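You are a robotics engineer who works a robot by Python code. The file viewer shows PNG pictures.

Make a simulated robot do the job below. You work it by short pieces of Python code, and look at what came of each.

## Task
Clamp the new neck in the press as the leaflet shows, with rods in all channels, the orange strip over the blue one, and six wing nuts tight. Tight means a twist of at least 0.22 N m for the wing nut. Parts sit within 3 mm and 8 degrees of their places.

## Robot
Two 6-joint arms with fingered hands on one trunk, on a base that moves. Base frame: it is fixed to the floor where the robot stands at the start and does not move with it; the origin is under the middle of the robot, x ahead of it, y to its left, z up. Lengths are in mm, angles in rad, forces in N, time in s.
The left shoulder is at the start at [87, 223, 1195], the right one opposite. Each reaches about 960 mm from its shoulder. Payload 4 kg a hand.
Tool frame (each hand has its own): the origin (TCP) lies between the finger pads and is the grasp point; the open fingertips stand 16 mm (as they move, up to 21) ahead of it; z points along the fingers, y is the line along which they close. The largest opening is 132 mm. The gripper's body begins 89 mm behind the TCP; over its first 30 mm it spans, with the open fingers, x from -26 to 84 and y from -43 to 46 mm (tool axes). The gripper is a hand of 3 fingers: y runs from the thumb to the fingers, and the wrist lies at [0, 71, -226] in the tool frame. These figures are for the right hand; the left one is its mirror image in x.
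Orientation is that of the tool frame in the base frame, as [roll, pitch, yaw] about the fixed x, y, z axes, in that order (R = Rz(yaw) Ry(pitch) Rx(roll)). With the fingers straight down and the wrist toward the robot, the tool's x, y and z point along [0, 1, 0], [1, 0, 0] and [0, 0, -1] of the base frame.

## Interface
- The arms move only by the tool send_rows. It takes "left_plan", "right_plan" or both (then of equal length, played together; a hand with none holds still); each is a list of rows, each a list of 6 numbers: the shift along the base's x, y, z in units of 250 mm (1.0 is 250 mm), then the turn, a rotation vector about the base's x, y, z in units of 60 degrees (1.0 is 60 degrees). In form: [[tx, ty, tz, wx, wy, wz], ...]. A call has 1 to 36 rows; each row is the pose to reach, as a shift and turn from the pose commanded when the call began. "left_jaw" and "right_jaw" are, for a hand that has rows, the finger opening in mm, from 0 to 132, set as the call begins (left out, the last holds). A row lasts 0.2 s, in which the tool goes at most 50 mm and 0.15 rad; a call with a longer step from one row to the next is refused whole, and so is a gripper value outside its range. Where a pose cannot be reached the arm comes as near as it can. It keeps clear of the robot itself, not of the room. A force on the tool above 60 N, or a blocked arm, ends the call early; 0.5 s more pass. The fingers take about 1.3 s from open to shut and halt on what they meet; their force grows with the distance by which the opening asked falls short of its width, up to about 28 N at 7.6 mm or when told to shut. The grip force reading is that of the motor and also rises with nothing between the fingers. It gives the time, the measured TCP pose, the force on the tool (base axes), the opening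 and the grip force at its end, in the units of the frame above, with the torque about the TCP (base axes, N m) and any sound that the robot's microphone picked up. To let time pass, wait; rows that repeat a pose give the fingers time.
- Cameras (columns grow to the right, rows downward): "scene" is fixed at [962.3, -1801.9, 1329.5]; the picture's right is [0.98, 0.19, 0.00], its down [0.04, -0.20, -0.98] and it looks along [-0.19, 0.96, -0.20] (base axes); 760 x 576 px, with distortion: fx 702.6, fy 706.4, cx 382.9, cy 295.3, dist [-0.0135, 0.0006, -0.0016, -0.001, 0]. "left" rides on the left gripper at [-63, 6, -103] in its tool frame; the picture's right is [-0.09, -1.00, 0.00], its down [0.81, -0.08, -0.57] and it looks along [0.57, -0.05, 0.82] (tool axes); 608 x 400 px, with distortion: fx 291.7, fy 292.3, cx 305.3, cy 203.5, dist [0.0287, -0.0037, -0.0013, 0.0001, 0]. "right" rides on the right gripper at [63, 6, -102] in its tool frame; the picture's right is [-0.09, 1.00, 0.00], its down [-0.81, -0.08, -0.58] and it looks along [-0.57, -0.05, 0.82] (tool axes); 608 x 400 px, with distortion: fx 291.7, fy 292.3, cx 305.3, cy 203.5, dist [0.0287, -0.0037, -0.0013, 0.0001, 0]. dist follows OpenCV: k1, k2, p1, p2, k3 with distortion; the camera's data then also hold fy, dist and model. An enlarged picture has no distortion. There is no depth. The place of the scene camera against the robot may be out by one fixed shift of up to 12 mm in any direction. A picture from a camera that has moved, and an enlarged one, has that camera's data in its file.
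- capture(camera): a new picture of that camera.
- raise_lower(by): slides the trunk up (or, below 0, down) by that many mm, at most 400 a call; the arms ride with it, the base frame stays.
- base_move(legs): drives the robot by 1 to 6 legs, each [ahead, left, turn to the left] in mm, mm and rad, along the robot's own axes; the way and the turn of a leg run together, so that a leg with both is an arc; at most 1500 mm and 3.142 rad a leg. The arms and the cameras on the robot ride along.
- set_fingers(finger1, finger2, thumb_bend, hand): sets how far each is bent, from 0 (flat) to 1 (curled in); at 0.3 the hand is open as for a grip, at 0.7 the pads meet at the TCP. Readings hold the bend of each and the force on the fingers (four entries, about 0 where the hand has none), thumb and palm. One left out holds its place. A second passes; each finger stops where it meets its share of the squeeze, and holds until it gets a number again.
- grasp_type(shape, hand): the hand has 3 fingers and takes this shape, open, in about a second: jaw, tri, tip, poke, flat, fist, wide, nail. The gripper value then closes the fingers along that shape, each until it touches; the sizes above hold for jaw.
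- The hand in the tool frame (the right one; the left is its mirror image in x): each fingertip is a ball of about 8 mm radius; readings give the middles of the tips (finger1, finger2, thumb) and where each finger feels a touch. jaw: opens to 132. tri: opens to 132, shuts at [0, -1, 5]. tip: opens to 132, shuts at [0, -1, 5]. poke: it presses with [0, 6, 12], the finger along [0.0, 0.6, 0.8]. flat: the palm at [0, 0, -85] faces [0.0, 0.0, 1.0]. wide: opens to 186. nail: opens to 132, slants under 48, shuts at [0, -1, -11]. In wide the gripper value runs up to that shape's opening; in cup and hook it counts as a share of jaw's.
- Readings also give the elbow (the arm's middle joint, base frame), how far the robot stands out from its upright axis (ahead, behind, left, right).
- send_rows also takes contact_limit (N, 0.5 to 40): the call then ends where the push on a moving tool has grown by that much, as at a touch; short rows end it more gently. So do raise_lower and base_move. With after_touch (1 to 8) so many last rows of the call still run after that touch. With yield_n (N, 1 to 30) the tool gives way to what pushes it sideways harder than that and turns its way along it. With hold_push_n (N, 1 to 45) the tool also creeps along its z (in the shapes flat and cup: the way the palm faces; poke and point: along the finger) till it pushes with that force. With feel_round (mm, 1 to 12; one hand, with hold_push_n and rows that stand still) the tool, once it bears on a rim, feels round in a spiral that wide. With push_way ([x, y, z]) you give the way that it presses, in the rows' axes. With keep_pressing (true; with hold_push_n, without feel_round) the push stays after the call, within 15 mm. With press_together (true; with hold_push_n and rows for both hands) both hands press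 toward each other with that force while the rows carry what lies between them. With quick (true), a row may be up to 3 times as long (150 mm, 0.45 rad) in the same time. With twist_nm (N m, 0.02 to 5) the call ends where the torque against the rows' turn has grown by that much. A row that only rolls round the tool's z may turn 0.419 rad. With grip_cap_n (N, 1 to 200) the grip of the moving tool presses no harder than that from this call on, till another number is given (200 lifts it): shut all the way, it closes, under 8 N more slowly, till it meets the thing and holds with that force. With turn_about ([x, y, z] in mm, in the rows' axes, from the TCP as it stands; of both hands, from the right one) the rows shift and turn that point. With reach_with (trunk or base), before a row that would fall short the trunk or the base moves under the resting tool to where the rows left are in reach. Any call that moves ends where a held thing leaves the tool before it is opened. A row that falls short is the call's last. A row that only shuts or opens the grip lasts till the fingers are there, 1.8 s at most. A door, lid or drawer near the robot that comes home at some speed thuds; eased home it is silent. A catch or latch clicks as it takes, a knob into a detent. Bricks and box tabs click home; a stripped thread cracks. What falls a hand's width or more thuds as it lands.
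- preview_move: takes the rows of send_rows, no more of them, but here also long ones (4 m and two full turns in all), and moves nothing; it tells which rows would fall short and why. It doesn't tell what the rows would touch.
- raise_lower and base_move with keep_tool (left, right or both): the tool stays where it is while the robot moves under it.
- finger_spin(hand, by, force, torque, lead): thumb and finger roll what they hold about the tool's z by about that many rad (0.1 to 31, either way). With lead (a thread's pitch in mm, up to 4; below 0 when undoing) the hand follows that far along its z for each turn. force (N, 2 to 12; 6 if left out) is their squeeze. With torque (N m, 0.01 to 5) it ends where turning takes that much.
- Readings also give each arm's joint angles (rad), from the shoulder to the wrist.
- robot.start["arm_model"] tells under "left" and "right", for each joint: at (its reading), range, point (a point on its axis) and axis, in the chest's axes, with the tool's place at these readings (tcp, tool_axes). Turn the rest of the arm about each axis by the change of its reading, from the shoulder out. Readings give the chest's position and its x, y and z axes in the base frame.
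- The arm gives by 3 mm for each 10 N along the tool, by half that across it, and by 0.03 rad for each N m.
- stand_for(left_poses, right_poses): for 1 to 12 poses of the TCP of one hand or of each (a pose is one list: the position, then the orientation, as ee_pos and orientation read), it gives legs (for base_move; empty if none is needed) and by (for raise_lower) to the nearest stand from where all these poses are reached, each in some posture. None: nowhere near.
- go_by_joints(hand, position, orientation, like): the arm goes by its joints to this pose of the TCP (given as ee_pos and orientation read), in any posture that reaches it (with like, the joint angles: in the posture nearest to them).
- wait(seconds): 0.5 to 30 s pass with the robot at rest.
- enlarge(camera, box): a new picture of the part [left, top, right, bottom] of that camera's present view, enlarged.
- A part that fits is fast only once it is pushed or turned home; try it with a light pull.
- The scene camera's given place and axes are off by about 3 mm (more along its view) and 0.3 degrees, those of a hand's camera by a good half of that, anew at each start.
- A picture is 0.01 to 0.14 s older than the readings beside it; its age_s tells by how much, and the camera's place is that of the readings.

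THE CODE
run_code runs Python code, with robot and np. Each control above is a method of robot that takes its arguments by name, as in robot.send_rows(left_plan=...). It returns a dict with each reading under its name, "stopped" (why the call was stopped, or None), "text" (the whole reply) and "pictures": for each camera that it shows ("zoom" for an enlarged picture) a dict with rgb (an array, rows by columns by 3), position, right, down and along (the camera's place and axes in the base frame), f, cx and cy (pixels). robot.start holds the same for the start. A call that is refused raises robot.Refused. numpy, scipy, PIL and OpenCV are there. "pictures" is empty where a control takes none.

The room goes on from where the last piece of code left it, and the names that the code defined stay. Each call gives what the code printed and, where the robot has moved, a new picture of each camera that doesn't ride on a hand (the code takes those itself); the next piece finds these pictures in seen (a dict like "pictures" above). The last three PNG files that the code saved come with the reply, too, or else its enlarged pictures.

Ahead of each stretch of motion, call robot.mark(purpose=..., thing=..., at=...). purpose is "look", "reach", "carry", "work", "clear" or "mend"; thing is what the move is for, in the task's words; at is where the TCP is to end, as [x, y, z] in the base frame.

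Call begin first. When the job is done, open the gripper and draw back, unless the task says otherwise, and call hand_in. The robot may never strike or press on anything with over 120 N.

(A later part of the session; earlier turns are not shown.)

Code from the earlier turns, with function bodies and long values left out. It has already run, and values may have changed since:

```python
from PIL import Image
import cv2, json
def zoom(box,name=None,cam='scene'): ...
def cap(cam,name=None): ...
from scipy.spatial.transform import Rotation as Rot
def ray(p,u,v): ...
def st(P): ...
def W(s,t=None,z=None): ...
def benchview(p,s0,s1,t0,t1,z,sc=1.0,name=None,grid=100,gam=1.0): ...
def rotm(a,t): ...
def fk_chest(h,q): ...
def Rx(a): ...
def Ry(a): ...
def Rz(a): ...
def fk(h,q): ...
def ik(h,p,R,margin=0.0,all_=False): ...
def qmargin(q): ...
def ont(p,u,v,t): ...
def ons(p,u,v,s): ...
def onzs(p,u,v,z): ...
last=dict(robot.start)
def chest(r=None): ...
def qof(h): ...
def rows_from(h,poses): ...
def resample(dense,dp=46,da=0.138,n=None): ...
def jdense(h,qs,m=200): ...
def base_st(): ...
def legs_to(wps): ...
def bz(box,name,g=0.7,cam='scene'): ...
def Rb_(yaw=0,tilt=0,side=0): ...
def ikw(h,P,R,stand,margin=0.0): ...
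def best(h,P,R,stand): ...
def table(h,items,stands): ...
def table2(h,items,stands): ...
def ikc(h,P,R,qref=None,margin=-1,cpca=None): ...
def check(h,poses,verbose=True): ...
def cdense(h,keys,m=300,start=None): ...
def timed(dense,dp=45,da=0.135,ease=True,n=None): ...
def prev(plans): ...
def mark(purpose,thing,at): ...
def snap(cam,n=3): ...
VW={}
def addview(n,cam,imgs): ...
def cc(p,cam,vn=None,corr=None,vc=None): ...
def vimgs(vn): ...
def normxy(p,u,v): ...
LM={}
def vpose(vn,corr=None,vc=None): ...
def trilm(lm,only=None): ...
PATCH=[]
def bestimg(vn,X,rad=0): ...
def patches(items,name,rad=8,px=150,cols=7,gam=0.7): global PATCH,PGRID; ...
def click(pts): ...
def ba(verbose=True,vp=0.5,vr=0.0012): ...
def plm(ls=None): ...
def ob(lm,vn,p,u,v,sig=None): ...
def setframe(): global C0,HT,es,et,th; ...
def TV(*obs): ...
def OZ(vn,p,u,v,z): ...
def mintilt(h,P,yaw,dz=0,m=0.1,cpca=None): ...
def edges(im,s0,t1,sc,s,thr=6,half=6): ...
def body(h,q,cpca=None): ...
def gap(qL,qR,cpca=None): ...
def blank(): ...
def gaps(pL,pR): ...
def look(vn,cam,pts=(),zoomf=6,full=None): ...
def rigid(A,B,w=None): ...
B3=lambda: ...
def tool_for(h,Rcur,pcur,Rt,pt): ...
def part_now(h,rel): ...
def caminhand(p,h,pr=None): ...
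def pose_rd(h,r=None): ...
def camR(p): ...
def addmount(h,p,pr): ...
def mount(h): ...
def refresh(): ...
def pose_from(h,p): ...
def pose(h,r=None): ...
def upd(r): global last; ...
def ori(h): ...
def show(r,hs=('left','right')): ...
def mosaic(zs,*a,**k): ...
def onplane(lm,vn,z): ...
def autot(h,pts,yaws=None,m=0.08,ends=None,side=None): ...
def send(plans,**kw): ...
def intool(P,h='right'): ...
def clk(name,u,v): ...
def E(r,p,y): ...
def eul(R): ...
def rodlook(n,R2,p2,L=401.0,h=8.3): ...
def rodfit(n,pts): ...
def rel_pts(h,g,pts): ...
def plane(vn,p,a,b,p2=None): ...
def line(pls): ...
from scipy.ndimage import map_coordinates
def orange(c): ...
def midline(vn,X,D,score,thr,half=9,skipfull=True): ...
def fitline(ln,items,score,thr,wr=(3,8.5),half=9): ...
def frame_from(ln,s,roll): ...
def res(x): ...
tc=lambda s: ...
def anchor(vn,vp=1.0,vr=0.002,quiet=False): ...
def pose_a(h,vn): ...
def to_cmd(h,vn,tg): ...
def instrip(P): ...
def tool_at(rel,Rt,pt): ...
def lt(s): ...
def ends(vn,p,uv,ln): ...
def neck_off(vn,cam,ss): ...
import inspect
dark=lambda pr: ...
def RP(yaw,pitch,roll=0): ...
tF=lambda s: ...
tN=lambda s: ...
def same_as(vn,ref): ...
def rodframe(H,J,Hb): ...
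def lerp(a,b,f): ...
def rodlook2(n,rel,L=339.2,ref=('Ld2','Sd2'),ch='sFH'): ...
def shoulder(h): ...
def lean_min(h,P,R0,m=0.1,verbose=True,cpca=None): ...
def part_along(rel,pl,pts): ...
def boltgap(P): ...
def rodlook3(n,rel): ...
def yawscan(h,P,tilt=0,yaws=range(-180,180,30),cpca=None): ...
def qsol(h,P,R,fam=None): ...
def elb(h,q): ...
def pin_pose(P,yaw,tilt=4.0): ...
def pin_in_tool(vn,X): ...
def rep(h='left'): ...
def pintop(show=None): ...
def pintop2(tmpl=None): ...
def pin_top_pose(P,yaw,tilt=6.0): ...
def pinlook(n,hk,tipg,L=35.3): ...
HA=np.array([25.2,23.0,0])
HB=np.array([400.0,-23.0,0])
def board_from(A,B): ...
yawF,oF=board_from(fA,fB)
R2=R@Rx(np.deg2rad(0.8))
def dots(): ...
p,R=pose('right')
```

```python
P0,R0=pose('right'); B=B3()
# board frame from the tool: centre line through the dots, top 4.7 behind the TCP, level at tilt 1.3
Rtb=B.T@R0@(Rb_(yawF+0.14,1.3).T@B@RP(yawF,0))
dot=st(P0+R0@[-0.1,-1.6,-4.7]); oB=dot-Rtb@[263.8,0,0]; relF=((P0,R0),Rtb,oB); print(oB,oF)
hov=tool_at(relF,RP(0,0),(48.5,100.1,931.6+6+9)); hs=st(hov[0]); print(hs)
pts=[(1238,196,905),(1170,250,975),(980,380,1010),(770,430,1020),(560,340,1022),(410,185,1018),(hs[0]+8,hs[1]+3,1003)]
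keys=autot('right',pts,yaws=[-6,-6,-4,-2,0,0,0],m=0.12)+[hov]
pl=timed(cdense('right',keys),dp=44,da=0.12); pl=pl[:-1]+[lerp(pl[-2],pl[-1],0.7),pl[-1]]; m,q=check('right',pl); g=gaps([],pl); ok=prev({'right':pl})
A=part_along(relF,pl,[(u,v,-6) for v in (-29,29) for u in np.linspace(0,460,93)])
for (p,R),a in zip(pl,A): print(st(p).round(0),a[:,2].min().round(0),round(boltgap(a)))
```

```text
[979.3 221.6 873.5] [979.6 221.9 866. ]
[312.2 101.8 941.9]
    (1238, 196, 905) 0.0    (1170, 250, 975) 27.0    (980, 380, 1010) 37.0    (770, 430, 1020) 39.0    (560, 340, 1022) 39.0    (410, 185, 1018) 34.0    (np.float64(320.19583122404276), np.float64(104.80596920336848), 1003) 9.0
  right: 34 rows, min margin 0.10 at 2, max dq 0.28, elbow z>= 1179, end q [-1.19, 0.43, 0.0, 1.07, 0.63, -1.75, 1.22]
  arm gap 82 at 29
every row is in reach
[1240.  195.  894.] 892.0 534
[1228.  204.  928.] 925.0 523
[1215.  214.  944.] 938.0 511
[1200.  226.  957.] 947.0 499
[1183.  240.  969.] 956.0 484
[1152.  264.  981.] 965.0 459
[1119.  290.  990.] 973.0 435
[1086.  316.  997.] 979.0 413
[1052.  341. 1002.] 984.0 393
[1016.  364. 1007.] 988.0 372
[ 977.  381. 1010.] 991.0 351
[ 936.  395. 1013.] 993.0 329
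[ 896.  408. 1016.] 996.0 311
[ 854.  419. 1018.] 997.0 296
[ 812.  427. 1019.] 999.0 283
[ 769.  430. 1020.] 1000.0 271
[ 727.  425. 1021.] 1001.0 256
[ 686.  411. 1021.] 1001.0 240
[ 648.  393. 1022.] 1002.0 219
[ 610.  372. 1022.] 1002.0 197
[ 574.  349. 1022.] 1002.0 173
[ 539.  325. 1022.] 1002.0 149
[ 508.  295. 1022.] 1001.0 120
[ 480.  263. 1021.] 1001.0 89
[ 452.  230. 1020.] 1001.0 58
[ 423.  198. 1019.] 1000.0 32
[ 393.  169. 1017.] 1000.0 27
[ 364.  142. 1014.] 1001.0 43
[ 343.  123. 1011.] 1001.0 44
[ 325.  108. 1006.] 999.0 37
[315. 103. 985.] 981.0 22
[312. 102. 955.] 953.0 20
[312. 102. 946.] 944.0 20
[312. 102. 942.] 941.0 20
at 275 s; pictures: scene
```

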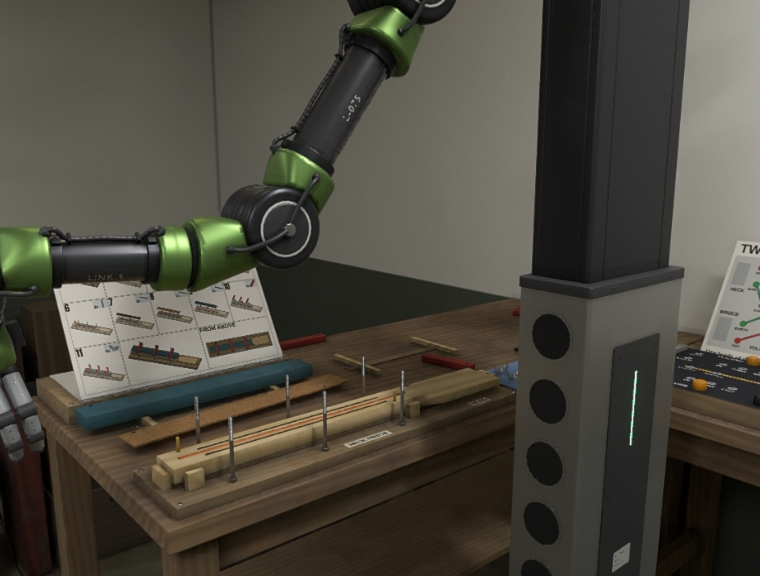

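```python
r=send({'right':pl}); rep('right'); print(dots())
def boardlook(n,rel,ref=('Lw2','Sd2'),h='right',holes=(HA,HB),rad=12):
    R2,p2=part_now(h,rel)
    for k,v in zip('AB',holes): LM[n+k]=W(R2@v+p2)
    pts=[LM[n+'A'],LM[n+'B']]
    look('L'+n,'left',pts); look('S'+n,'scene',pts); look('R'+n,'right',pts); same_as('L'+n,ref[0]); same_as('S'+n,ref[1])
    patches([(n+k,c+n) for k in 'AB' for c in 'LSR'],'a.png',rad=rad,px=300,cols=3)
boardlook('f1',relF); cap('right','b.png'); cap('left','c.png')
```

```text
t 281.7 stopped: stopped in row 31 (right hand): the held thing left the tool; the commanded pose is now the measured one base [ 581.7 -113.6] 0.1 chest z 1553.6
  right [352.8, 130.73, 1011.03] yaw/tilt/side [-0.28, 21.37, -0.03] F [0.6, 0.1, 0.5] T [-0.04, 0.05, -0.02] w 8.7 gf 0.1 q [-1.26, 0.26, 0.0, 1.56, 0.33, -1.9, 1.36]
  >> ["right joints allow a turn about the tool's z of: [1.571, -0.175]", 'stopped in row 31 (right hand): the held thing left the tool; the commanded pose is now the measured one']
   miss right [40.61, 28.93, 69.1] mrad [350.4, 0.1, -7.2]
281.7 [0.72, 0.72, 0.55] [[12.4, 12.7, -10.8], [-11.3, 13.3, -11.0], [0.3, -12.8, -12.3]] None [0.1, 0.0, 0.0, 0.1, 0.0, 0.1] [0.3, 0.5, 0.5]
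[[6.99, -4.15], [3.89, 4.0], [-3.21, -2.5], [36.8, -16.86]]
at 282 s; pictures: scene, a.png, b.png, c.png
```

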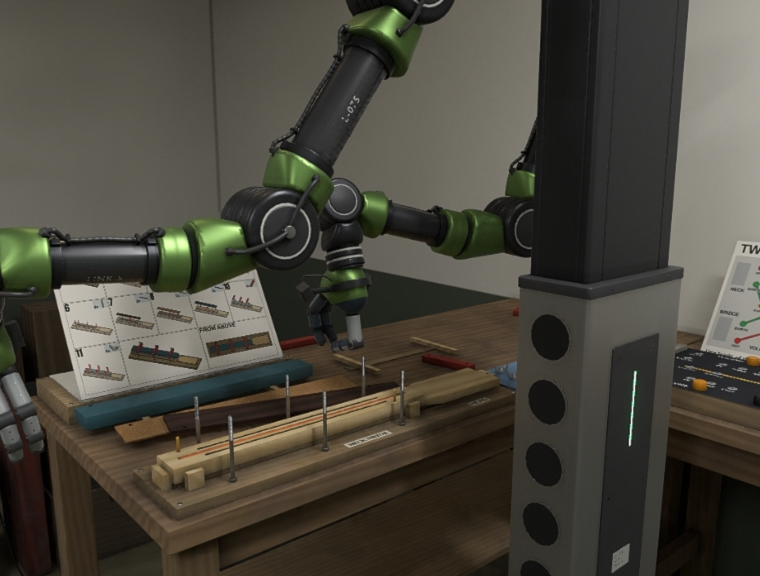

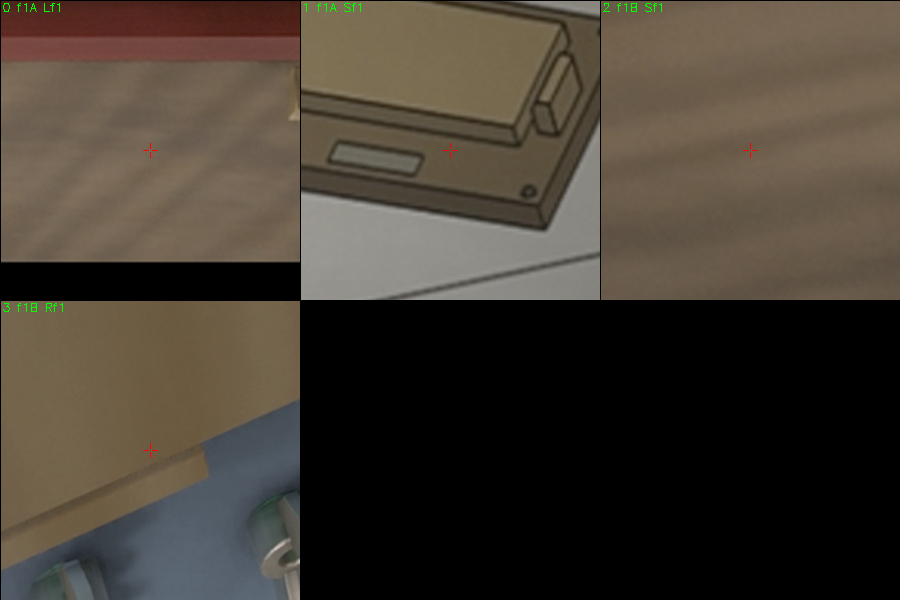

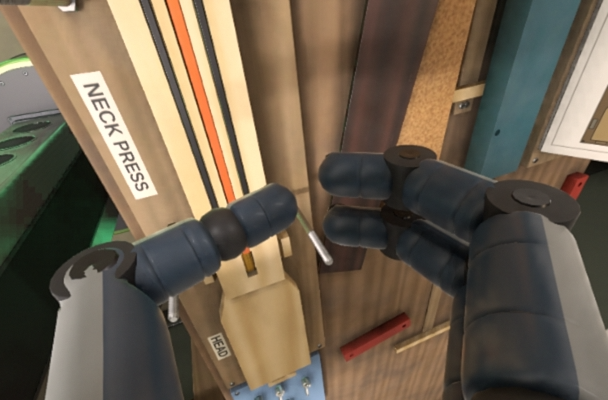

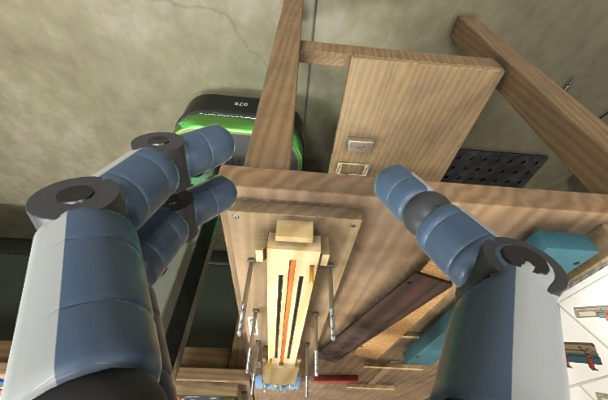

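```python
print(last['text'][-400:])
for vn,cam in (('Rm1','right'),('Lm1','left'),('Sm1','scene')):
    look(vn,cam,[W(s,t,872) for s in range(40,680,60) for t in range(170,400,50)],zoomf=4)
same_as('Lm1','Lw2'); same_as('Sm1','Sd2')
mosaic(vimgs('Rm1'),240,700,130,440,868,0.45,'a.png')
mosaic(vimgs('Lm1'),0,700,130,480,875,0.6,'b.png')
bz([95,360,425,470],'c.png',0.7,'scene')
```

```text
he tool's z of: [1.571, -0.175]
trunk travel left (down, up): [-806.0, 34.0]
robot x, y, heading: [993.2, -681.4, 2.472]
stands out: [290.0, 290.0, 834.0, 307.0]
chest position: [989.7, -680.8, 1553.6]
chest axes: [[-0.7826, 0.6226, -0.001], [-0.6225, -0.7826, -0.0025], [-0.0024, -0.0013, 1.0]]
stopped in row 31 (right hand): the held thing left the tool; the commanded pose is now the measured one
at 282 s; pictures: a.png, b.png, c.png
```

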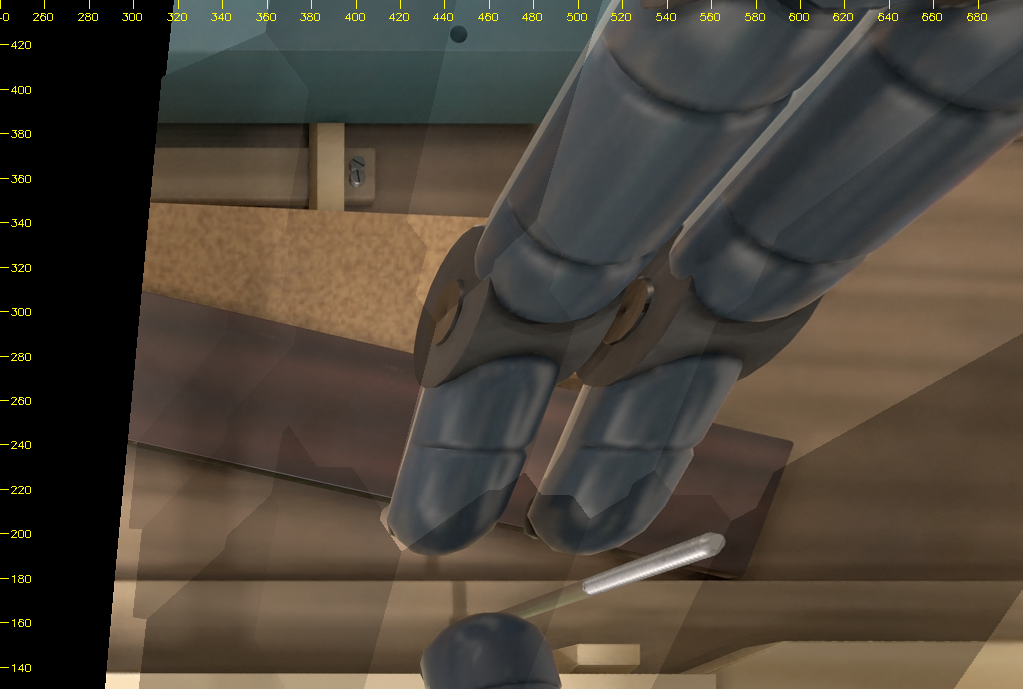

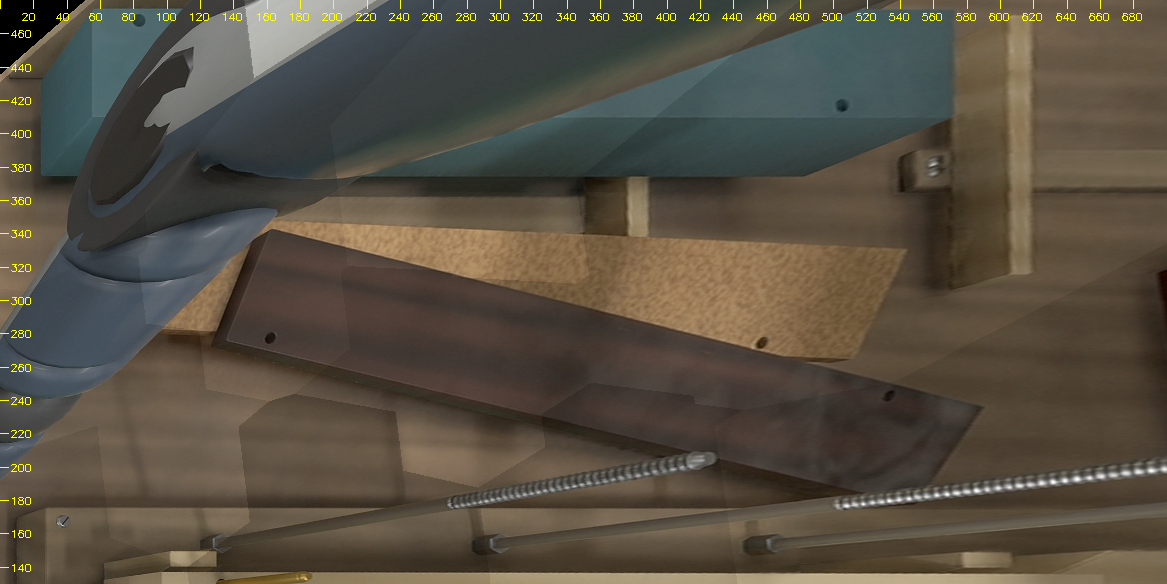

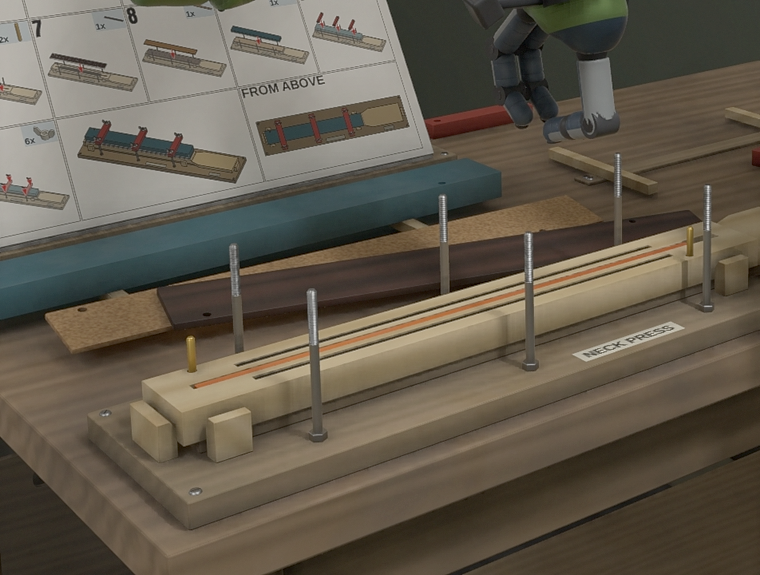

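```python
def viaL(s,t,z0,z):
    o=st(vpose('Lm1')[0]); X=np.array([s,t,z0]); return W(o+(X-o)*(z-o[2])/(z0-o[2]))
for k,(s,t,z) in dict(mA=(162,277,880),mB=(533,243,874),m1=(137,277,880),m2=(163,342,886),m3=(590,236,872),kB=(457,275,877),k3=(544,330,877),k4=(512,265,877)).items(): LM['x'+k]=viaL(s,t,875,z)
ks=['x'+k for k in 'mA mB m1 m2 m3 kB k3 k4'.split()]
for vn,cam in (('Rm1','right'),('Lm1','left'),('Sm1','scene')): look(vn,cam,[LM[k] for k in ks])
patches([(k,v) for v in ('Lm1','Sm1') for k in ks],'a.png',rad=18,px=250,cols=4); print([(i,x[0],x[1]) for i,x in enumerate(PATCH)])
```

```text
[(0, 'xmA', 'Lm1'), (1, 'xmB', 'Lm1'), (2, 'xm1', 'Lm1'), (3, 'xm2', 'Lm1'), (4, 'xm3', 'Lm1'), (5, 'xkB', 'Lm1'), (6, 'xk3', 'Lm1'), (7, 'xk4', 'Lm1'), (8, 'xmA', 'Sm1'), (9, 'xmB', 'Sm1'), (10, 'xm1', 'Sm1'), (11, 'xm2', 'Sm1'), (12, 'xm3', 'Sm1'), (13, 'xkB', 'Sm1'), (14, 'xk3', 'Sm1'), (15, 'xk4', 'Sm1')]
at 282 s; pictures: a.png
```

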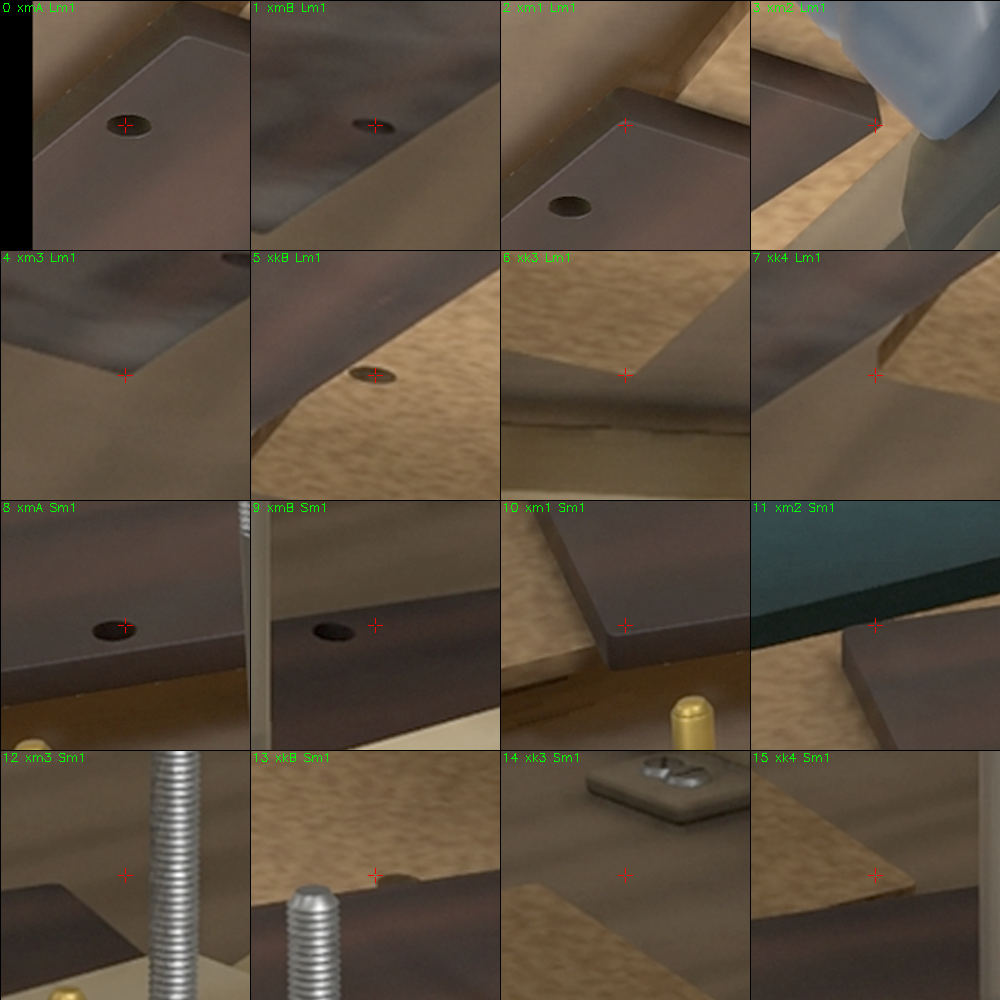

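```python
click([(129,125),(374,126),(626,120),(882,125),(129,376),(373,375),(633,375),(878,372),(114,631),(333,632),(609,635),(842,631),(60,883),(398,881),(540,883),(917,886)])
for k in ks: LM[k]=trilm(k); print(k,st(LM[k]).round(1))
# board frame: u along, v lateral, top (fret side) at w=0, underside at w=-6
Am=np.array([[25.2,23,-6],[400,-23,-6],[0,29,-6],[0,-29,-6],[460,-29,-6]]); Bm=np.array([st(LM['x'+k]) for k in ('mA','mB','m1','m2','m3')])
def kabsch(A,B):
    a,b=A.mean(0),B.mean(0); Rk=Rot.align_vectors(B-b,A-a)[0].as_matrix(); o=b-Rk@a; print('res',np.linalg.norm(A@Rk.T+o-B,axis=1).round(2)); return Rk,o
Rm,om=kabsch(Am,Bm); print(Rm.round(3),om)
for u in (0,100,200,262,330,400,460): print(u,[(Rm@[u,v,w]+om).round(1).tolist() for v in (29,-29) for w in (-6,0)])
```

```text
xmA [151.3 272.4 880.2]
xmB [527.  241.5 876.2]
xm1 [125.8 271.6 880.1]
xm2 [137.2 326.3 888.2]
xm3 [587.2 235.9 875.2]
xkB [455.3 274.2 875.2]
xk3 [517.8 322.9 881.6]
xk4 [514.9 266.  873.1]
res [0.5 0.6 0.7 1.1 0.5]
[[ 1.  -0.2  0. ]
 [-0.2 -1.   0.1]
 [-0.  -0.1 -1. ]] [131.1 300.1 878.3]
0 [[125.3, 271.1, 880.0], [125.3, 272.0, 874.1], [137.0, 327.3, 888.4], [137.0, 328.2, 882.4]]
100 [[223.2, 251.2, 877.2], [223.2, 252.1, 871.2], [234.9, 307.4, 885.5], [234.9, 308.3, 879.6]]
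200 [[321.2, 231.3, 874.3], [321.2, 232.1, 868.4], [332.9, 287.5, 882.7], [332.9, 288.3, 876.7]]
262 [[381.9, 218.9, 872.6], [381.9, 219.8, 866.6], [393.6, 275.1, 880.9], [393.6, 276.0, 875.0]]
330 [[448.5, 205.3, 870.6], [448.5, 206.2, 864.7], [460.2, 261.5, 879.0], [460.2, 262.4, 873.0]]
400 [[517.1, 191.4, 868.6], [517.1, 192.3, 862.7], [528.8, 247.6, 877.0], [528.8, 248.5, 871.0]]
460 [[575.9, 179.4, 866.9], [575.9, 180.3, 861.0], [587.5, 235.6, 875.3], [587.5, 236.5, 869.3]]
at 282 s; pictures: none, as the robot has not moved
```

```python
B=B3()
def Rtool(x,y,z): return B@np.stack([x,y,z],1).astype(float)
Rho=Rtool([0,1,0],[0,0,-1],[-1,0,0]); Lho=Rtool([0,-1,0],[0,0,-1],[1,0,0])
print(np.linalg.det(Rho),np.linalg.det(Lho))
```

```text
1.0 1.0
at 282 s; pictures: none, as the robot has not moved
```

```python
def colgap(E,stand):
    s,t=stand[:2]; a=np.deg2rad(stand[3]) if len(stand)>3 else 0
    d=Rz(-a)[:2,:2]@(E[:2]-[s,t]); dx=max(abs(d[0])-100,0); dy=max(d[1]+60,0); return np.hypot(dx,dy)-80
def tab(items,stands):
    print(' '*12,*[f'{str(s):>30}' for s in stands])
    for nm,h,P,R in items:
        row=[]
        for s in stands:
            o=[x for x in ikw(h,np.array(P,float),R,s,-1) if x[0][5]<0]
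            if not o: row.append('---'); continue
            q,E_,Wr=max(o,key=lambda x:qmargin(x[0])); row.append(f'm{qmargin(q):.2f} e{q[3]:.2f} {q[4]:.1f} r{q[6]:.1f} c{colgap(E_,s):.0f}')
        print(f'{nm:12}',*[f'{x:>30}' for x in row])
items=[('R pick','right',(322,225,880),Rb_(-11.5,12.5)),('R lift','right',(335,225,960),Rb_(-11.5,12.5)),('R ho','right',(635,260,1120),Rho),('L ho','left',(635,196,1090),Lho),('L pre','left',(540,196,1090),Lho),
('L press262','left',(310,100,917),Rb_(180,3)),('L press262 hi','left',(310,100,1005),Rb_(180,3)),('L press198','left',(246,100,917),Rb_(180,3)),('L press198hi','left',(246,100,1005),Rb_(180,3)),
('L cork','left',(254,305,880),Rb_(177,3)),('L caul','left',(222,410,890),Rb_(180,3))]
tab(items,[(582,-114,1554),(635,-114,1554),(635,-200,1554),(635,-280,1554),(620,-200,1554,-20)])
```

```text
(582, -114, 1554)              (635, -114, 1554)              (635, -200, 1554)              (635, -280, 1554)         (620, -200, 1554, -20)
R pick            m0.59 e0.63 0.5 r1.1 c183                            ---                            ---                            ---                            ---
R lift            m0.28 e1.11 0.5 r1.3 c163      m0.41 e0.82 0.5 r1.3 c180                            ---                            ---                            ---
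R ho               m0.11 e1.45 2.2 r1.5 c88       m0.25 e1.46 2.2 r1.4 c87      m0.24 e1.21 2.2 r1.4 c157      m0.18 e0.86 2.2 r1.3 c241      m0.18 e0.86 2.2 r1.3 c217
L ho               m0.34 e1.46 2.3 r1.1 c73       m0.17 e1.47 2.2 r1.3 c57      m0.19 e1.27 2.2 r1.3 c113      m0.17 e1.00 2.2 r1.3 c187       m0.10 e1.44 2.2 r1.3 c51
L pre              m0.04 e1.46 2.2 r1.4 c50      m-0.12 e1.43 2.2 r1.5 c56     m-0.03 e1.23 2.2 r1.5 c130     m-0.02 e0.94 2.2 r1.4 c210      m-0.16 e1.38 2.2 r1.6 c76
L press262        m0.38 e2.12 0.5 r2.3 c-80      m0.48 e2.08 0.6 r2.0 c-58      m0.56 e2.00 0.4 r2.4 c-36       m0.36 e1.88 0.3 r2.6 c32       m0.52 e2.05 0.6 r2.0 c16
L press262 hi      m0.17 e2.40 0.4 r2.4 c-80      m0.21 e2.36 0.5 r2.1 c-65      m0.30 e2.27 0.4 r2.5 c-40       m0.28 e2.13 0.3 r2.7 c32       m0.25 e2.32 0.5 r2.1 c14
L press198        m0.49 e2.07 0.6 r2.0 c-45       m0.55 e2.01 0.6 r1.9 c-2       m0.63 e1.93 0.5 r2.2 c-2       m0.58 e1.81 0.4 r2.4 c57       m0.38 e1.97 0.6 r1.9 c50
L press198hi      m0.22 e2.35 0.5 r2.1 c-51       m0.29 e2.28 0.6 r2.0 c-4       m0.37 e2.19 0.5 r2.3 c-3       m0.47 e2.06 0.4 r2.5 c59       m0.34 e2.23 0.6 r2.0 c50
L cork             m0.42 e1.67 0.3 r2.6 c71       m0.59 e1.62 0.4 r2.4 c92      m0.47 e1.39 0.4 r2.5 c168      m0.42 e1.10 0.3 r2.6 c245      m0.64 e1.55 0.4 r2.4 c118
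L caul            m0.31 e1.40 0.3 r2.7 c173      m0.46 e1.33 0.3 r2.5 c196      m0.41 e0.97 0.3 r2.6 c281                            ---      m0.51 e1.23 0.4 r2.5 c225
at 282 s; pictures: none, as the robot has not moved
```

```python
cp,ca=chest(); B=B3()
RtR=np.stack([[-1,0,0],[0,-1,0],[0,0,1.]],1)@Rx(-np.deg2rad(4.2)); ptR=np.array([262,30,-9.3])
RtL=np.stack([[1,0,0],[0,-1,0],[0,0,-1.]],1)@Rx(-np.deg2rad(1.2)); ptL=np.array([198,0,1.3])
def hand_on(Rb,ob,Rt,pt,back=0): 
    R=Rb@Rt; return W(Rb@pt+ob-back*R[:,2]),B@R
def ho(C,phi,rho):
    Rb=Rz(np.deg2rad(phi))@np.stack([[0,-1,0],[0,0,1.],[-1,0,0]],1)@Rx(np.deg2rad(rho)); return Rb,np.array(C,float)-Rb@[230,0,-3]
def q1(h,P,R):
    s=[q for q in ik(h,ca.T@(P-cp),ca.T@R,-1,all_=True) if q[3]>0.3 and q[5]<0]
    return max(s,key=qmargin) if s else None
res=[]
for Cs in (520,580,640):
  for Ct in (120,200,280,360):
    for Cz in (1040,1100,1160):
      for phi in (-20,0,20):
        for rho in (-25,0,25):
            Rb,ob=ho((Cs,Ct,Cz),phi,rho); qs=[q1('right',*hand_on(Rb,ob,RtR,ptR)),q1('left',*hand_on(Rb,ob,RtL,ptL)),q1('left',*hand_on(Rb,ob,RtL,ptL,60)),q1('right',*hand_on(Rb,ob,RtR,ptR,50))]
            if any(q is None for q in qs): continue
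            res.append((round(min(qmargin(q) for q in qs),2),(Cs,Ct,Cz),phi,rho,[round(qmargin(q),2) for q in qs],qs[0].round(1).tolist(),qs[1].round(1).tolist()))
res.sort(key=lambda x:-x[0])
for x in res[:14]: print(x)
print([x for x in res if x[2]==0 and x[3]==0][:5])
```

```text
(np.float64(0.2), (580, 360, 1160), 0, 0, [np.float64(0.39), np.float64(0.31), np.float64(0.2), np.float64(0.29)], [0.0, -0.1, 0.0, 1.6, 2.2, -1.6, 1.6], [0.0, 0.1, 0.0, 1.3, 2.2, -1.7, 1.5])
(np.float64(0.19), (580, 280, 1160), 0, 0, [np.float64(0.38), np.float64(0.32), np.float64(0.19), np.float64(0.24)], [0.1, -0.3, 0.0, 1.8, 2.2, -1.6, 1.6], [0.0, -0.1, 0.0, 1.5, 2.2, -1.7, 1.5])
(np.float64(0.16), (640, 360, 1160), -20, -25, [np.float64(0.21), np.float64(0.24), np.float64(0.16), np.float64(0.17)], [0.1, -0.2, 0.0, 1.4, 2.7, -1.7, 1.2], [-0.1, 0.3, 0.0, 1.3, 1.8, -1.8, 1.7])
(np.float64(0.16), (640, 360, 1160), 0, 0, [np.float64(0.26), np.float64(0.42), np.float64(0.31), np.float64(0.16)], [0.2, -0.0, 0.0, 1.6, 2.2, -1.7, 1.7], [-0.1, 0.2, 0.0, 1.3, 2.3, -1.6, 1.4])
(np.float64(0.15), (520, 280, 1160), 0, -25, [np.float64(0.21), np.float64(0.26), np.float64(0.15), np.float64(0.17)], [-0.3, -0.2, 0.0, 1.4, 2.6, -1.7, 1.2], [0.2, -0.1, 0.0, 1.8, 1.8, -1.7, 1.8])
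(np.float64(0.15), (520, 280, 1160), 20, 0, [np.float64(0.25), np.float64(0.41), np.float64(0.24), np.float64(0.15)], [-0.1, -0.0, 0.0, 1.6, 2.2, -1.8, 1.7], [0.3, -0.3, 0.0, 1.7, 2.3, -1.6, 1.4])
(np.float64(0.15), (520, 360, 1160), 0, -25, [np.float64(0.22), np.float64(0.29), np.float64(0.2), np.float64(0.15)], [-0.2, 0.0, 0.0, 1.2, 2.6, -1.8, 1.2], [0.2, 0.1, 0.0, 1.6, 1.8, -1.7, 1.8])
(np.float64(0.14), (580, 200, 1160), 0, 0, [np.float64(0.32), np.float64(0.3), np.float64(0.14), np.float64(0.14)], [0.1, -0.5, 0.0, 2.0, 2.2, -1.7, 1.5], [0.0, -0.3, 0.0, 1.7, 2.2, -1.7, 1.5])
(np.float64(0.12), (520, 360, 1160), 20, 0, [np.float64(0.21), np.float64(0.47), np.float64(0.34), np.float64(0.12)], [-0.1, 0.2, 0.0, 1.3, 2.2, -1.8, 1.7], [0.2, -0.1, 0.0, 1.5, 2.3, -1.5, 1.4])
(np.float64(0.1), (640, 280, 1160), -20, -25, [np.float64(0.22), np.float64(0.29), np.float64(0.19), np.float64(0.1)], [0.1, -0.4, 0.0, 1.6, 2.6, -1.8, 1.2], [-0.2, 0.1, 0.0, 1.6, 1.8, -1.7, 1.8])
(np.float64(0.09), (520, 360, 1160), 0, 0, [np.float64(0.53), np.float64(0.2), np.float64(0.09), np.float64(0.42)], [-0.1, -0.0, 0.0, 1.6, 2.2, -1.5, 1.5], [0.2, 0.2, 0.0, 1.2, 2.2, -1.8, 1.5])
(np.float64(0.09), (580, 360, 1160), 20, 25, [np.float64(0.15), np.float64(0.14), np.float64(0.1), np.float64(0.09)], [0.0, 0.2, 0.0, 1.7, 1.9, -1.9, 1.9], [-0.1, 0.1, 0.0, 1.0, 2.7, -1.8, 1.0])
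(np.float64(0.09), (640, 280, 1160), 0, 0, [np.float64(0.21), np.float64(0.46), np.float64(0.33), np.float64(0.09)], [0.3, -0.2, 0.0, 1.8, 2.2, -1.8, 1.7], [-0.1, -0.1, 0.0, 1.5, 2.3, -1.5, 1.4])
(np.float64(0.08), (580, 280, 1100), 0, 0, [np.float64(0.28), np.float64(0.21), np.float64(0.08), np.float64(0.14)], [0.1, -0.2, 0.0, 1.6, 2.2, -1.7, 1.4], [0.0, -0.0, 0.0, 1.3, 2.2, -1.8, 1.3])
[(np.float64(0.2), (580, 360, 1160), 0, 0, [np.float64(0.39), np.float64(0.31), np.float64(0.2), np.float64(0.29)], [0.0, -0.1, 0.0, 1.6, 2.2, -1.6, 1.6], [0.0, 0.1, 0.0, 1.3, 2.2, -1.7, 1.5]), (np.float64(0.19), (580, 280, 1160), 0, 0, [np.float64(0.38), np.float64(0.32), np.float64(0.19), np.float64(0.24)], [0.1, -0.3, 0.0, 1.8, 2.2, -1.6, 1.6], [0.0, -0.1, 0.0, 1.5, 2.2, -1.7, 1.5]), (np.float64(0.16), (640, 360, 1160), 0, 0, [np.float64(0.26), np.float64(0.42), np.float64(0.31), np.float64(0.16)], [0.2, -0.0, 0.0, 1.6, 2.2, -1.7, 1.7], [-0.1, 0.2, 0.0, 1.3, 2.3, -1.6, 1.4]), (np.float64(0.14), (580, 200, 1160), 0, 0, [np.float64(0.32), np.float64(0.3), np.float64(0.14), np.float64(0.14)], [0.1, -0.5, 0.0, 2.0, 2.2, -1.7, 1.5], [0.0, -0.3, 0.0, 1.7, 2.2, -1.7, 1.5]), (np.float64(0.09), (520, 360, 1160), 0, 0, [np.float64(0.53), np.float64(0.2), np.float64(0.09), np.float64(0.42)], [-0.1, -0.0, 0.0, 1.6, 2.2, -1.5, 1.5], [0.2, 0.2, 0.0, 1.2, 2.2, -1.8, 1.5])]
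at 282 s; pictures: none, as the robot has not moved
```

```python
mark('mend','fretboard',hand_on(Rm,om,RtR,ptR)[0])
upd(robot.grasp_type(shape='jaw',hand='right'))
upd(robot.set_fingers(hand='right',finger1=0.31,finger2=0.31,thumb_bend=0.70)); rep('right')
ptR=np.array([262,35.0,-9.0])
tg=hand_on(Rm,om,RtR,ptR); hovR=hand_on(Rm,om,RtR,ptR,26); print(st(tg[0]),st(hovR[0]))
pl=timed(cdense('right',[(W(372,190,985),Rb_(-8,16)),hovR]),dp=38); check('right',pl); g=gaps([],pl); print([st(p).round(0).tolist() for p,R in pl]); ok=prev({'right':pl+[tg]})
if ok and g>15:
    r=send({'right':pl}); rep('right')
    look('Rm2','right',[LM[k] for k in ('xmB','xm3','xkB','xk3','xk4','B3F','b2N','b2F')]+[W(Rm@[u,v,-6]+om) for u in (230,262,300,340) for v in (-29,29)])
    patches([(k,'Rm2') for k in ('xmB','xm3','xkB','xk4','b2N','b2F','B3F')],'a.png',rad=10,px=240,cols=4); cap('right','b.png')
```

```text
284.0 [0.31, 0.31, 0.7] [[12.0, 72.5, 4.4], [-12.2, 71.9, 4.4], [-0.4, -9.8, 4.9]] None [0.0, 0.1, 0.0, 0.0, 0.0, 0.0] [0.2, -0.5, -0.3]
[380.7 212.7 874.7] [380.3 207.  900. ]
  right: 6 rows, min margin 0.10 at 0, max dq 0.11, elbow z>= 1203, end q [-1.01, 0.3, 0.0, 1.17, 0.46, -1.62, 1.19]
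  arm gap 114 at 0
[[358.0, 150.0, 1009.0], [368.0, 180.0, 995.0], [376.0, 198.0, 968.0], [379.0, 205.0, 934.0], [380.0, 207.0, 910.0], [380.0, 207.0, 900.0]]
every row is in reach
t 285.7 stopped: None base [ 581.8 -113.7] 0.1 chest z 1553.7
  right [381.61, 205.76, 900.45] yaw/tilt/side [-12.08, 12.39, -1.69] F [0.1, -1.1, -0.3] T [0.01, -0.01, 0.02] w 66.5 gf 0.0 q [-1.01, 0.3, 0.0, 1.18, 0.46, -1.62, 1.2]
  >> ["right joints allow a turn about the tool's z of: [1.571, -4.363]"]
   miss right [1.32, -1.24, 0.41] mrad [-1.3, 0.6, -3.7]
285.7 [0.31, 0.31, 0.7] [[12.0, 72.5, 4.4], [-12.2, 71.9, 4.4], [-0.1, -8.6, 3.6]] None [0.0, 0.2, 0.0, 0.1, 0.1, 0.0] [0.9, -0.6, -0.3]
at 286 s; pictures: scene, a.png, b.png
```

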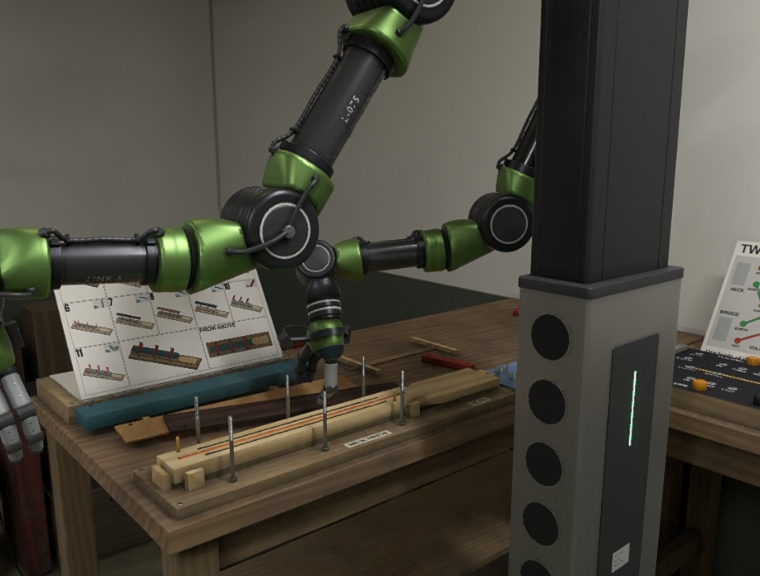

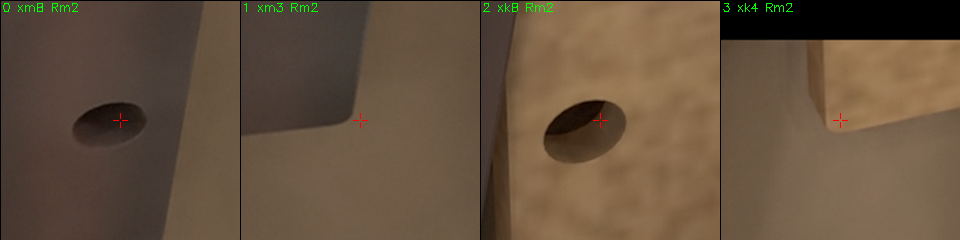

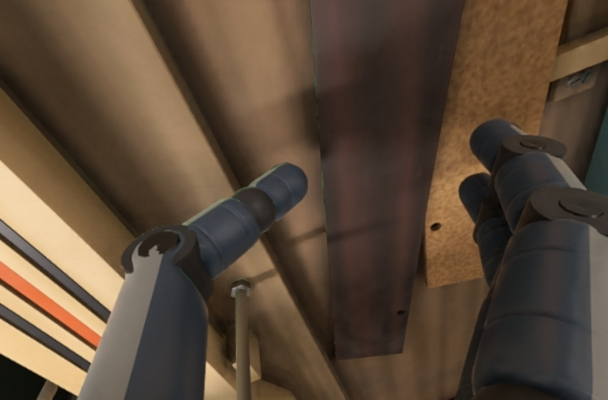

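```python
click([(109,124),(353,123),(585,131),(827,133)]); anchor('Rm2')
def plane_mosaic(vn,Rb,ob,w,u0,u1,v0,v1,sc,name=None,gam=0.6):
    U,V=np.meshgrid(np.arange(u0,u1,sc),np.arange(v1,v0,-sc)); Pb=np.stack([U,V,np.full_like(U,w)],-1).reshape(-1,3)@Rb.T+ob
    X=W(np.zeros(3))+Pb@B3().T; out=np.zeros((len(X),3),np.uint8)
    for p0 in sorted([q for q in vimgs(vn) if 'dist' not in q],key=lambda q:q['f']):
        p=p0; d=X-p['position']; z=d@p['along']; uu=p['cx']+p['f']*(d@p['right'])/z; vv=p['cy']+p.get('fy',p['f'])*(d@p['down'])/z; H_,W_=p['rgb'].shape[:2]
        m=(z>0)&(uu>1)&(uu<W_-2)&(vv>1)&(vv<H_-2)
        for c in range(3): out[m,c]=map_coordinates(p['rgb'][...,c],[vv[m],uu[m]],order=1)
    im=out.reshape(U.shape+(3,))
    if name:
        o=np.ascontiguousarray((255*(im/255.)**gam).astype(np.uint8))
        for v in (-29,29): cv2.line(o,(0,int((v1-v)/sc)),(30,int((v1-v)/sc)),(255,0,0),1); cv2.line(o,(o.shape[1]-30,int((v1-v)/sc)),(o.shape[1],int((v1-v)/sc)),(255,0,0),1)
        Image.fromarray(o).save(name)
    return im
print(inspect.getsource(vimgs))
look('Rm2','right',[W(Rm@[u,v,-6]+om) for u in range(200,350,20) for v in (-29,29)])
im=plane_mosaic('Rm2',Rm,om,-6,200,340,-40,40,0.1,'a.png')
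```

```text
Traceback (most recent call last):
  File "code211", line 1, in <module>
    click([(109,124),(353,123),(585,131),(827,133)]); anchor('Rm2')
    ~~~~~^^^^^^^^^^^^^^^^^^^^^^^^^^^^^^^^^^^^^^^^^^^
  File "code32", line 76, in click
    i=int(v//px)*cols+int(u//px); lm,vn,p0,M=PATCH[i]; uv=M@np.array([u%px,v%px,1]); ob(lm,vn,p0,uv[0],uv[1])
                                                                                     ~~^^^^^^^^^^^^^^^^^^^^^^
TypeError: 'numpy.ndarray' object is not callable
at 286 s; pictures: none, as the robot has not moved
```

```python
import linecache,ast,re
def restore(name):
    for k in sorted([k for k in linecache.cache if re.fullmatch(r'code\d+',k)],key=lambda k:-int(k[4:])):
        src=''.join(linecache.getlines(k))
        try: t=ast.parse(src)
        except Exception: continue
        for nd in t.body:
            if isinstance(nd,ast.FunctionDef) and nd.name==name:
                seg=ast.get_source_segment(src,nd); exec(seg,globals()); return k,seg
print(restore('ob'))
defs=set()
for k in linecache.cache:
    if re.fullmatch(r'code\d+',k):
        try: defs|={nd.name for nd in ast.parse(''.join(linecache.getlines(k))).body if isinstance(nd,ast.FunctionDef)}
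        except Exception: pass
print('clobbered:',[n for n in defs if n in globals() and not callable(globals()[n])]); print(sorted(defs))
```

```text
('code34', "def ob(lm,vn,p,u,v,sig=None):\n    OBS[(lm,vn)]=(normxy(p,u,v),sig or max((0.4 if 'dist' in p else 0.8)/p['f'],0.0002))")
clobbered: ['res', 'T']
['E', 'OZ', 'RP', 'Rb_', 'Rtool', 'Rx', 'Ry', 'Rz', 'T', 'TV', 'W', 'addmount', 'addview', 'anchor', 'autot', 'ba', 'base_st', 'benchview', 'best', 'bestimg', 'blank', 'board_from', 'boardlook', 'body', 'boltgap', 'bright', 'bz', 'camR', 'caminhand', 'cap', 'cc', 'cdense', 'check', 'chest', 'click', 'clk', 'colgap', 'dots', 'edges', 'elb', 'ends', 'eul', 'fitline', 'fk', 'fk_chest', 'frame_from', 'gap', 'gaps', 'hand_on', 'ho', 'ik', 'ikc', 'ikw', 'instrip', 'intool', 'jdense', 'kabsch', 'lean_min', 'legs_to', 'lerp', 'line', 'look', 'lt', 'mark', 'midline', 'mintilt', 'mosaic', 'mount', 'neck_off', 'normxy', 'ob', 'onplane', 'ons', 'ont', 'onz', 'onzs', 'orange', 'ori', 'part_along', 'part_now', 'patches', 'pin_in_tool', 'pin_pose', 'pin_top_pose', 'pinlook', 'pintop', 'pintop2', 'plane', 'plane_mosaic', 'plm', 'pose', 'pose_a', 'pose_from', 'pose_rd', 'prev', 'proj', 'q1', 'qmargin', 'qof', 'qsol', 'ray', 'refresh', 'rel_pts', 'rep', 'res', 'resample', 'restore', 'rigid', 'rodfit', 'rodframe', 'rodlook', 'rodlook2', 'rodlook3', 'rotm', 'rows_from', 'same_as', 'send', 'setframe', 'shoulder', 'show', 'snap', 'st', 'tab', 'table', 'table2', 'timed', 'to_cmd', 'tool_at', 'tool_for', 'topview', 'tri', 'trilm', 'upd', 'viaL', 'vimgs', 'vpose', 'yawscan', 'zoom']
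at 286 s; pictures: none, as the robot has not moved
```

```python
click([(109,124),(353,123),(585,131),(827,133)]); anchor('Rm2')
def plane_mosaic(vn,Rb,o_,w,u0,u1,v0,v1,sc,name=None,gam=0.6):
    U,V=np.meshgrid(np.arange(u0,u1,sc),np.arange(v1,v0,-sc)); Pb=np.stack([U,V,np.full_like(U,w)],-1).reshape(-1,3)@Rb.T+o_
    X=W(np.zeros(3))+Pb@B3().T; out=np.zeros((len(X),3),np.uint8)
    for p in sorted([cc(q,VW[vn]['cam'],vn) for q in VW[vn]['imgs'] if 'dist' not in q],key=lambda q:q['f']):
        d=X-p['position']; z=d@p['along']; uu=p['cx']+p['f']*(d@p['right'])/z; vv=p['cy']+p.get('fy',p['f'])*(d@p['down'])/z; H_,W_=p['rgb'].shape[:2]
        m=(z>0)&(uu>1)&(uu<W_-2)&(vv>1)&(vv<H_-2)
        for c in range(3): out[m,c]=map_coordinates(p['rgb'][...,c],[vv[m],uu[m]],order=1)
    im=out.reshape(U.shape+(3,))
    if name:
        o=np.ascontiguousarray((255*(im/255.)**gam).astype(np.uint8))
        for v in (-29,29):
            for x in range(0,o.shape[1],200): cv2.line(o,(x,int((v1-v)/sc)),(x+30,int((v1-v)/sc)),(255,0,0),1)
        Image.fromarray(o).save(name)
    return im
look('Rm2','right',[W(Rm@[u,v,-6]+om) for u in range(200,350,20) for v in (-29,29)])
im=plane_mosaic('Rm2',Rm,om,-6,200,340,-40,40,0.1,'a.png')
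```

```text
Rm2 4 pts [0.63, -1.09, -1.63] [0.4, -0.8, 1.2] res [0.3, 1.3, -1.2, 0.5, 0.5, 0.2, 0.3, -2.8]
at 286 s; pictures: a.png
```

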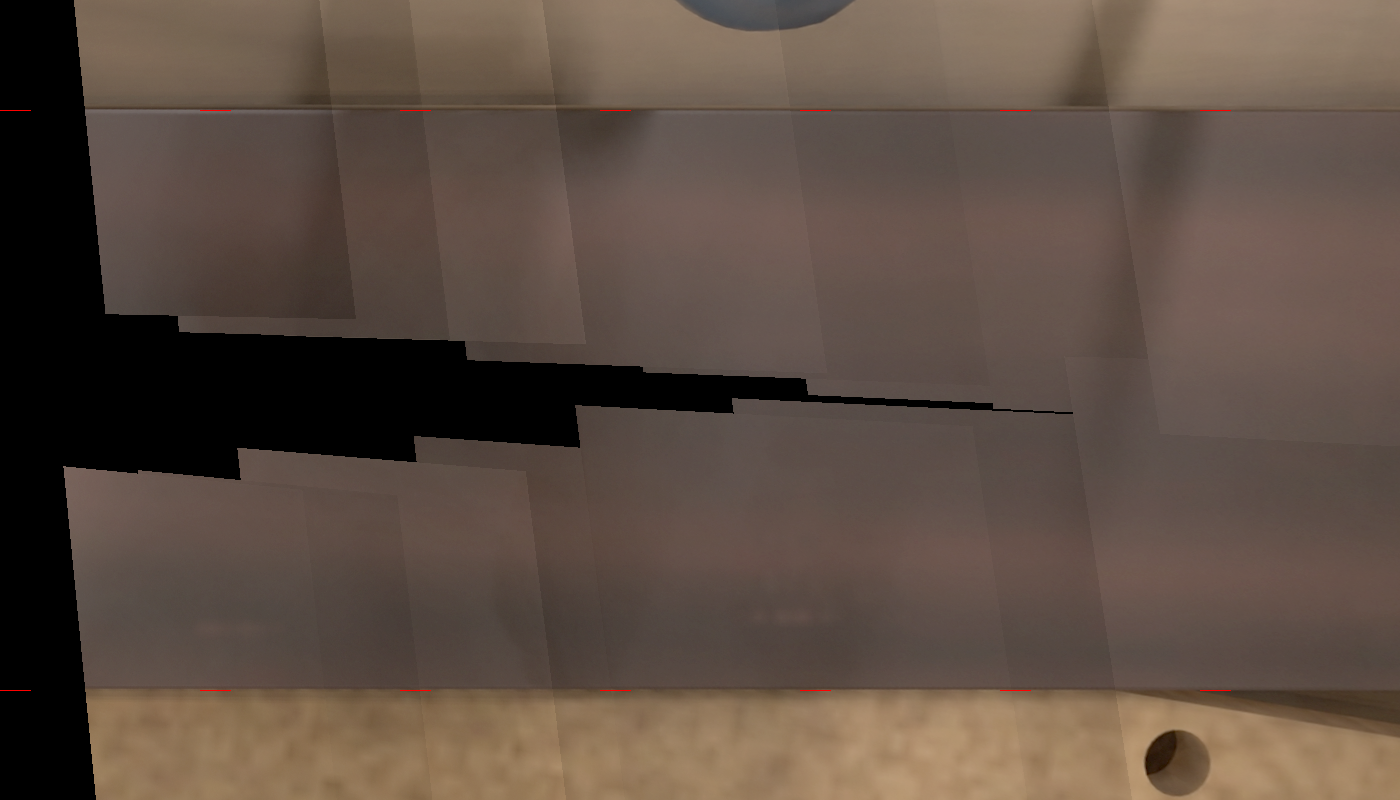

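```python
RtR=np.stack([[-1,0,0],[0,-1,0],[0,0,1.]],1)@Rx(-np.deg2rad(1.2))
ptR=np.array([262,-38.0,-6.2])-RtR@[0,72.2,4.6]; print(ptR,RtR@[0,-8.8,3.8]+ptR,Rm@(RtR@[0,-8.8,3.8]+ptR)+om)
a=to_cmd('right','Rm2',hand_on(Rm,om,RtR,ptR,18))
pl=[lerp(pose('right'),a,0.5),a]+[to_cmd('right','Rm2',hand_on(Rm,om,RtR,ptR,k)) for k in (13,8,4,2,1,0,-0.8)]
r=send({'right':pl},contact_limit=2); rep('right')
look('Rm3','right',[LM[k] for k in ('xmB','xm3','xkB','xk4')]+[W(Rm@[u,v,-6]+om) for u in range(220,350,15) for v in (-29,29)])
patches([(k,'Rm3') for k in ('xmB','xm3','xkB','xk4')],'a.png',rad=10,px=240,cols=4); bz([260,90,540,270],'b.png',0.55,'right')
```

```text
[262.   34.3  -9.3] [262.   43.   -5.3] [379.1 205.4 869.9]
t 287.8 stopped: stopped in row 8 (right hand): the force on the tool changed by as much as was asked; the commanded pose now lies on the row's line, as far along as the tool got base [ 581.8 -113.7] 0.1 chest z 1553.6
  right [382.82, 213.65, 876.82] yaw/tilt/side [-11.68, 9.55, -1.54] F [-0.3, -1.1, 2.4] T [0.08, -0.02, 0.01] w 68.9 gf 1.4 q [-0.98, 0.35, 0.0, 1.04, 0.5, -1.58, 1.12]
  >> ["right joints allow a turn about the tool's z of: [1.745, -4.363]", "stopped in row 8 (right hand): the force on the tool changed by as much as was asked; the commanded pose now lies on the row's line, as far along as the tool got"]
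   miss right [0.33, 1.12, 3.43] mrad [1.1, -1.7, 0.0]
287.8 [0.3, 0.31, 0.7] [[12.5, 74.0, 5.9], [-11.4, 73.5, 6.0], [-0.1, -8.6, 3.6]] [[12.9, 74.0, 13.7], [-10.9, 73.2, 13.5], [-5.2, -10.1, 15.3]] [0.9, 0.7, 0.0, 0.0, 0.5, 0.1] [0.7, -0.9, 2.4]
at 288 s; pictures: scene, a.png, b.png
```

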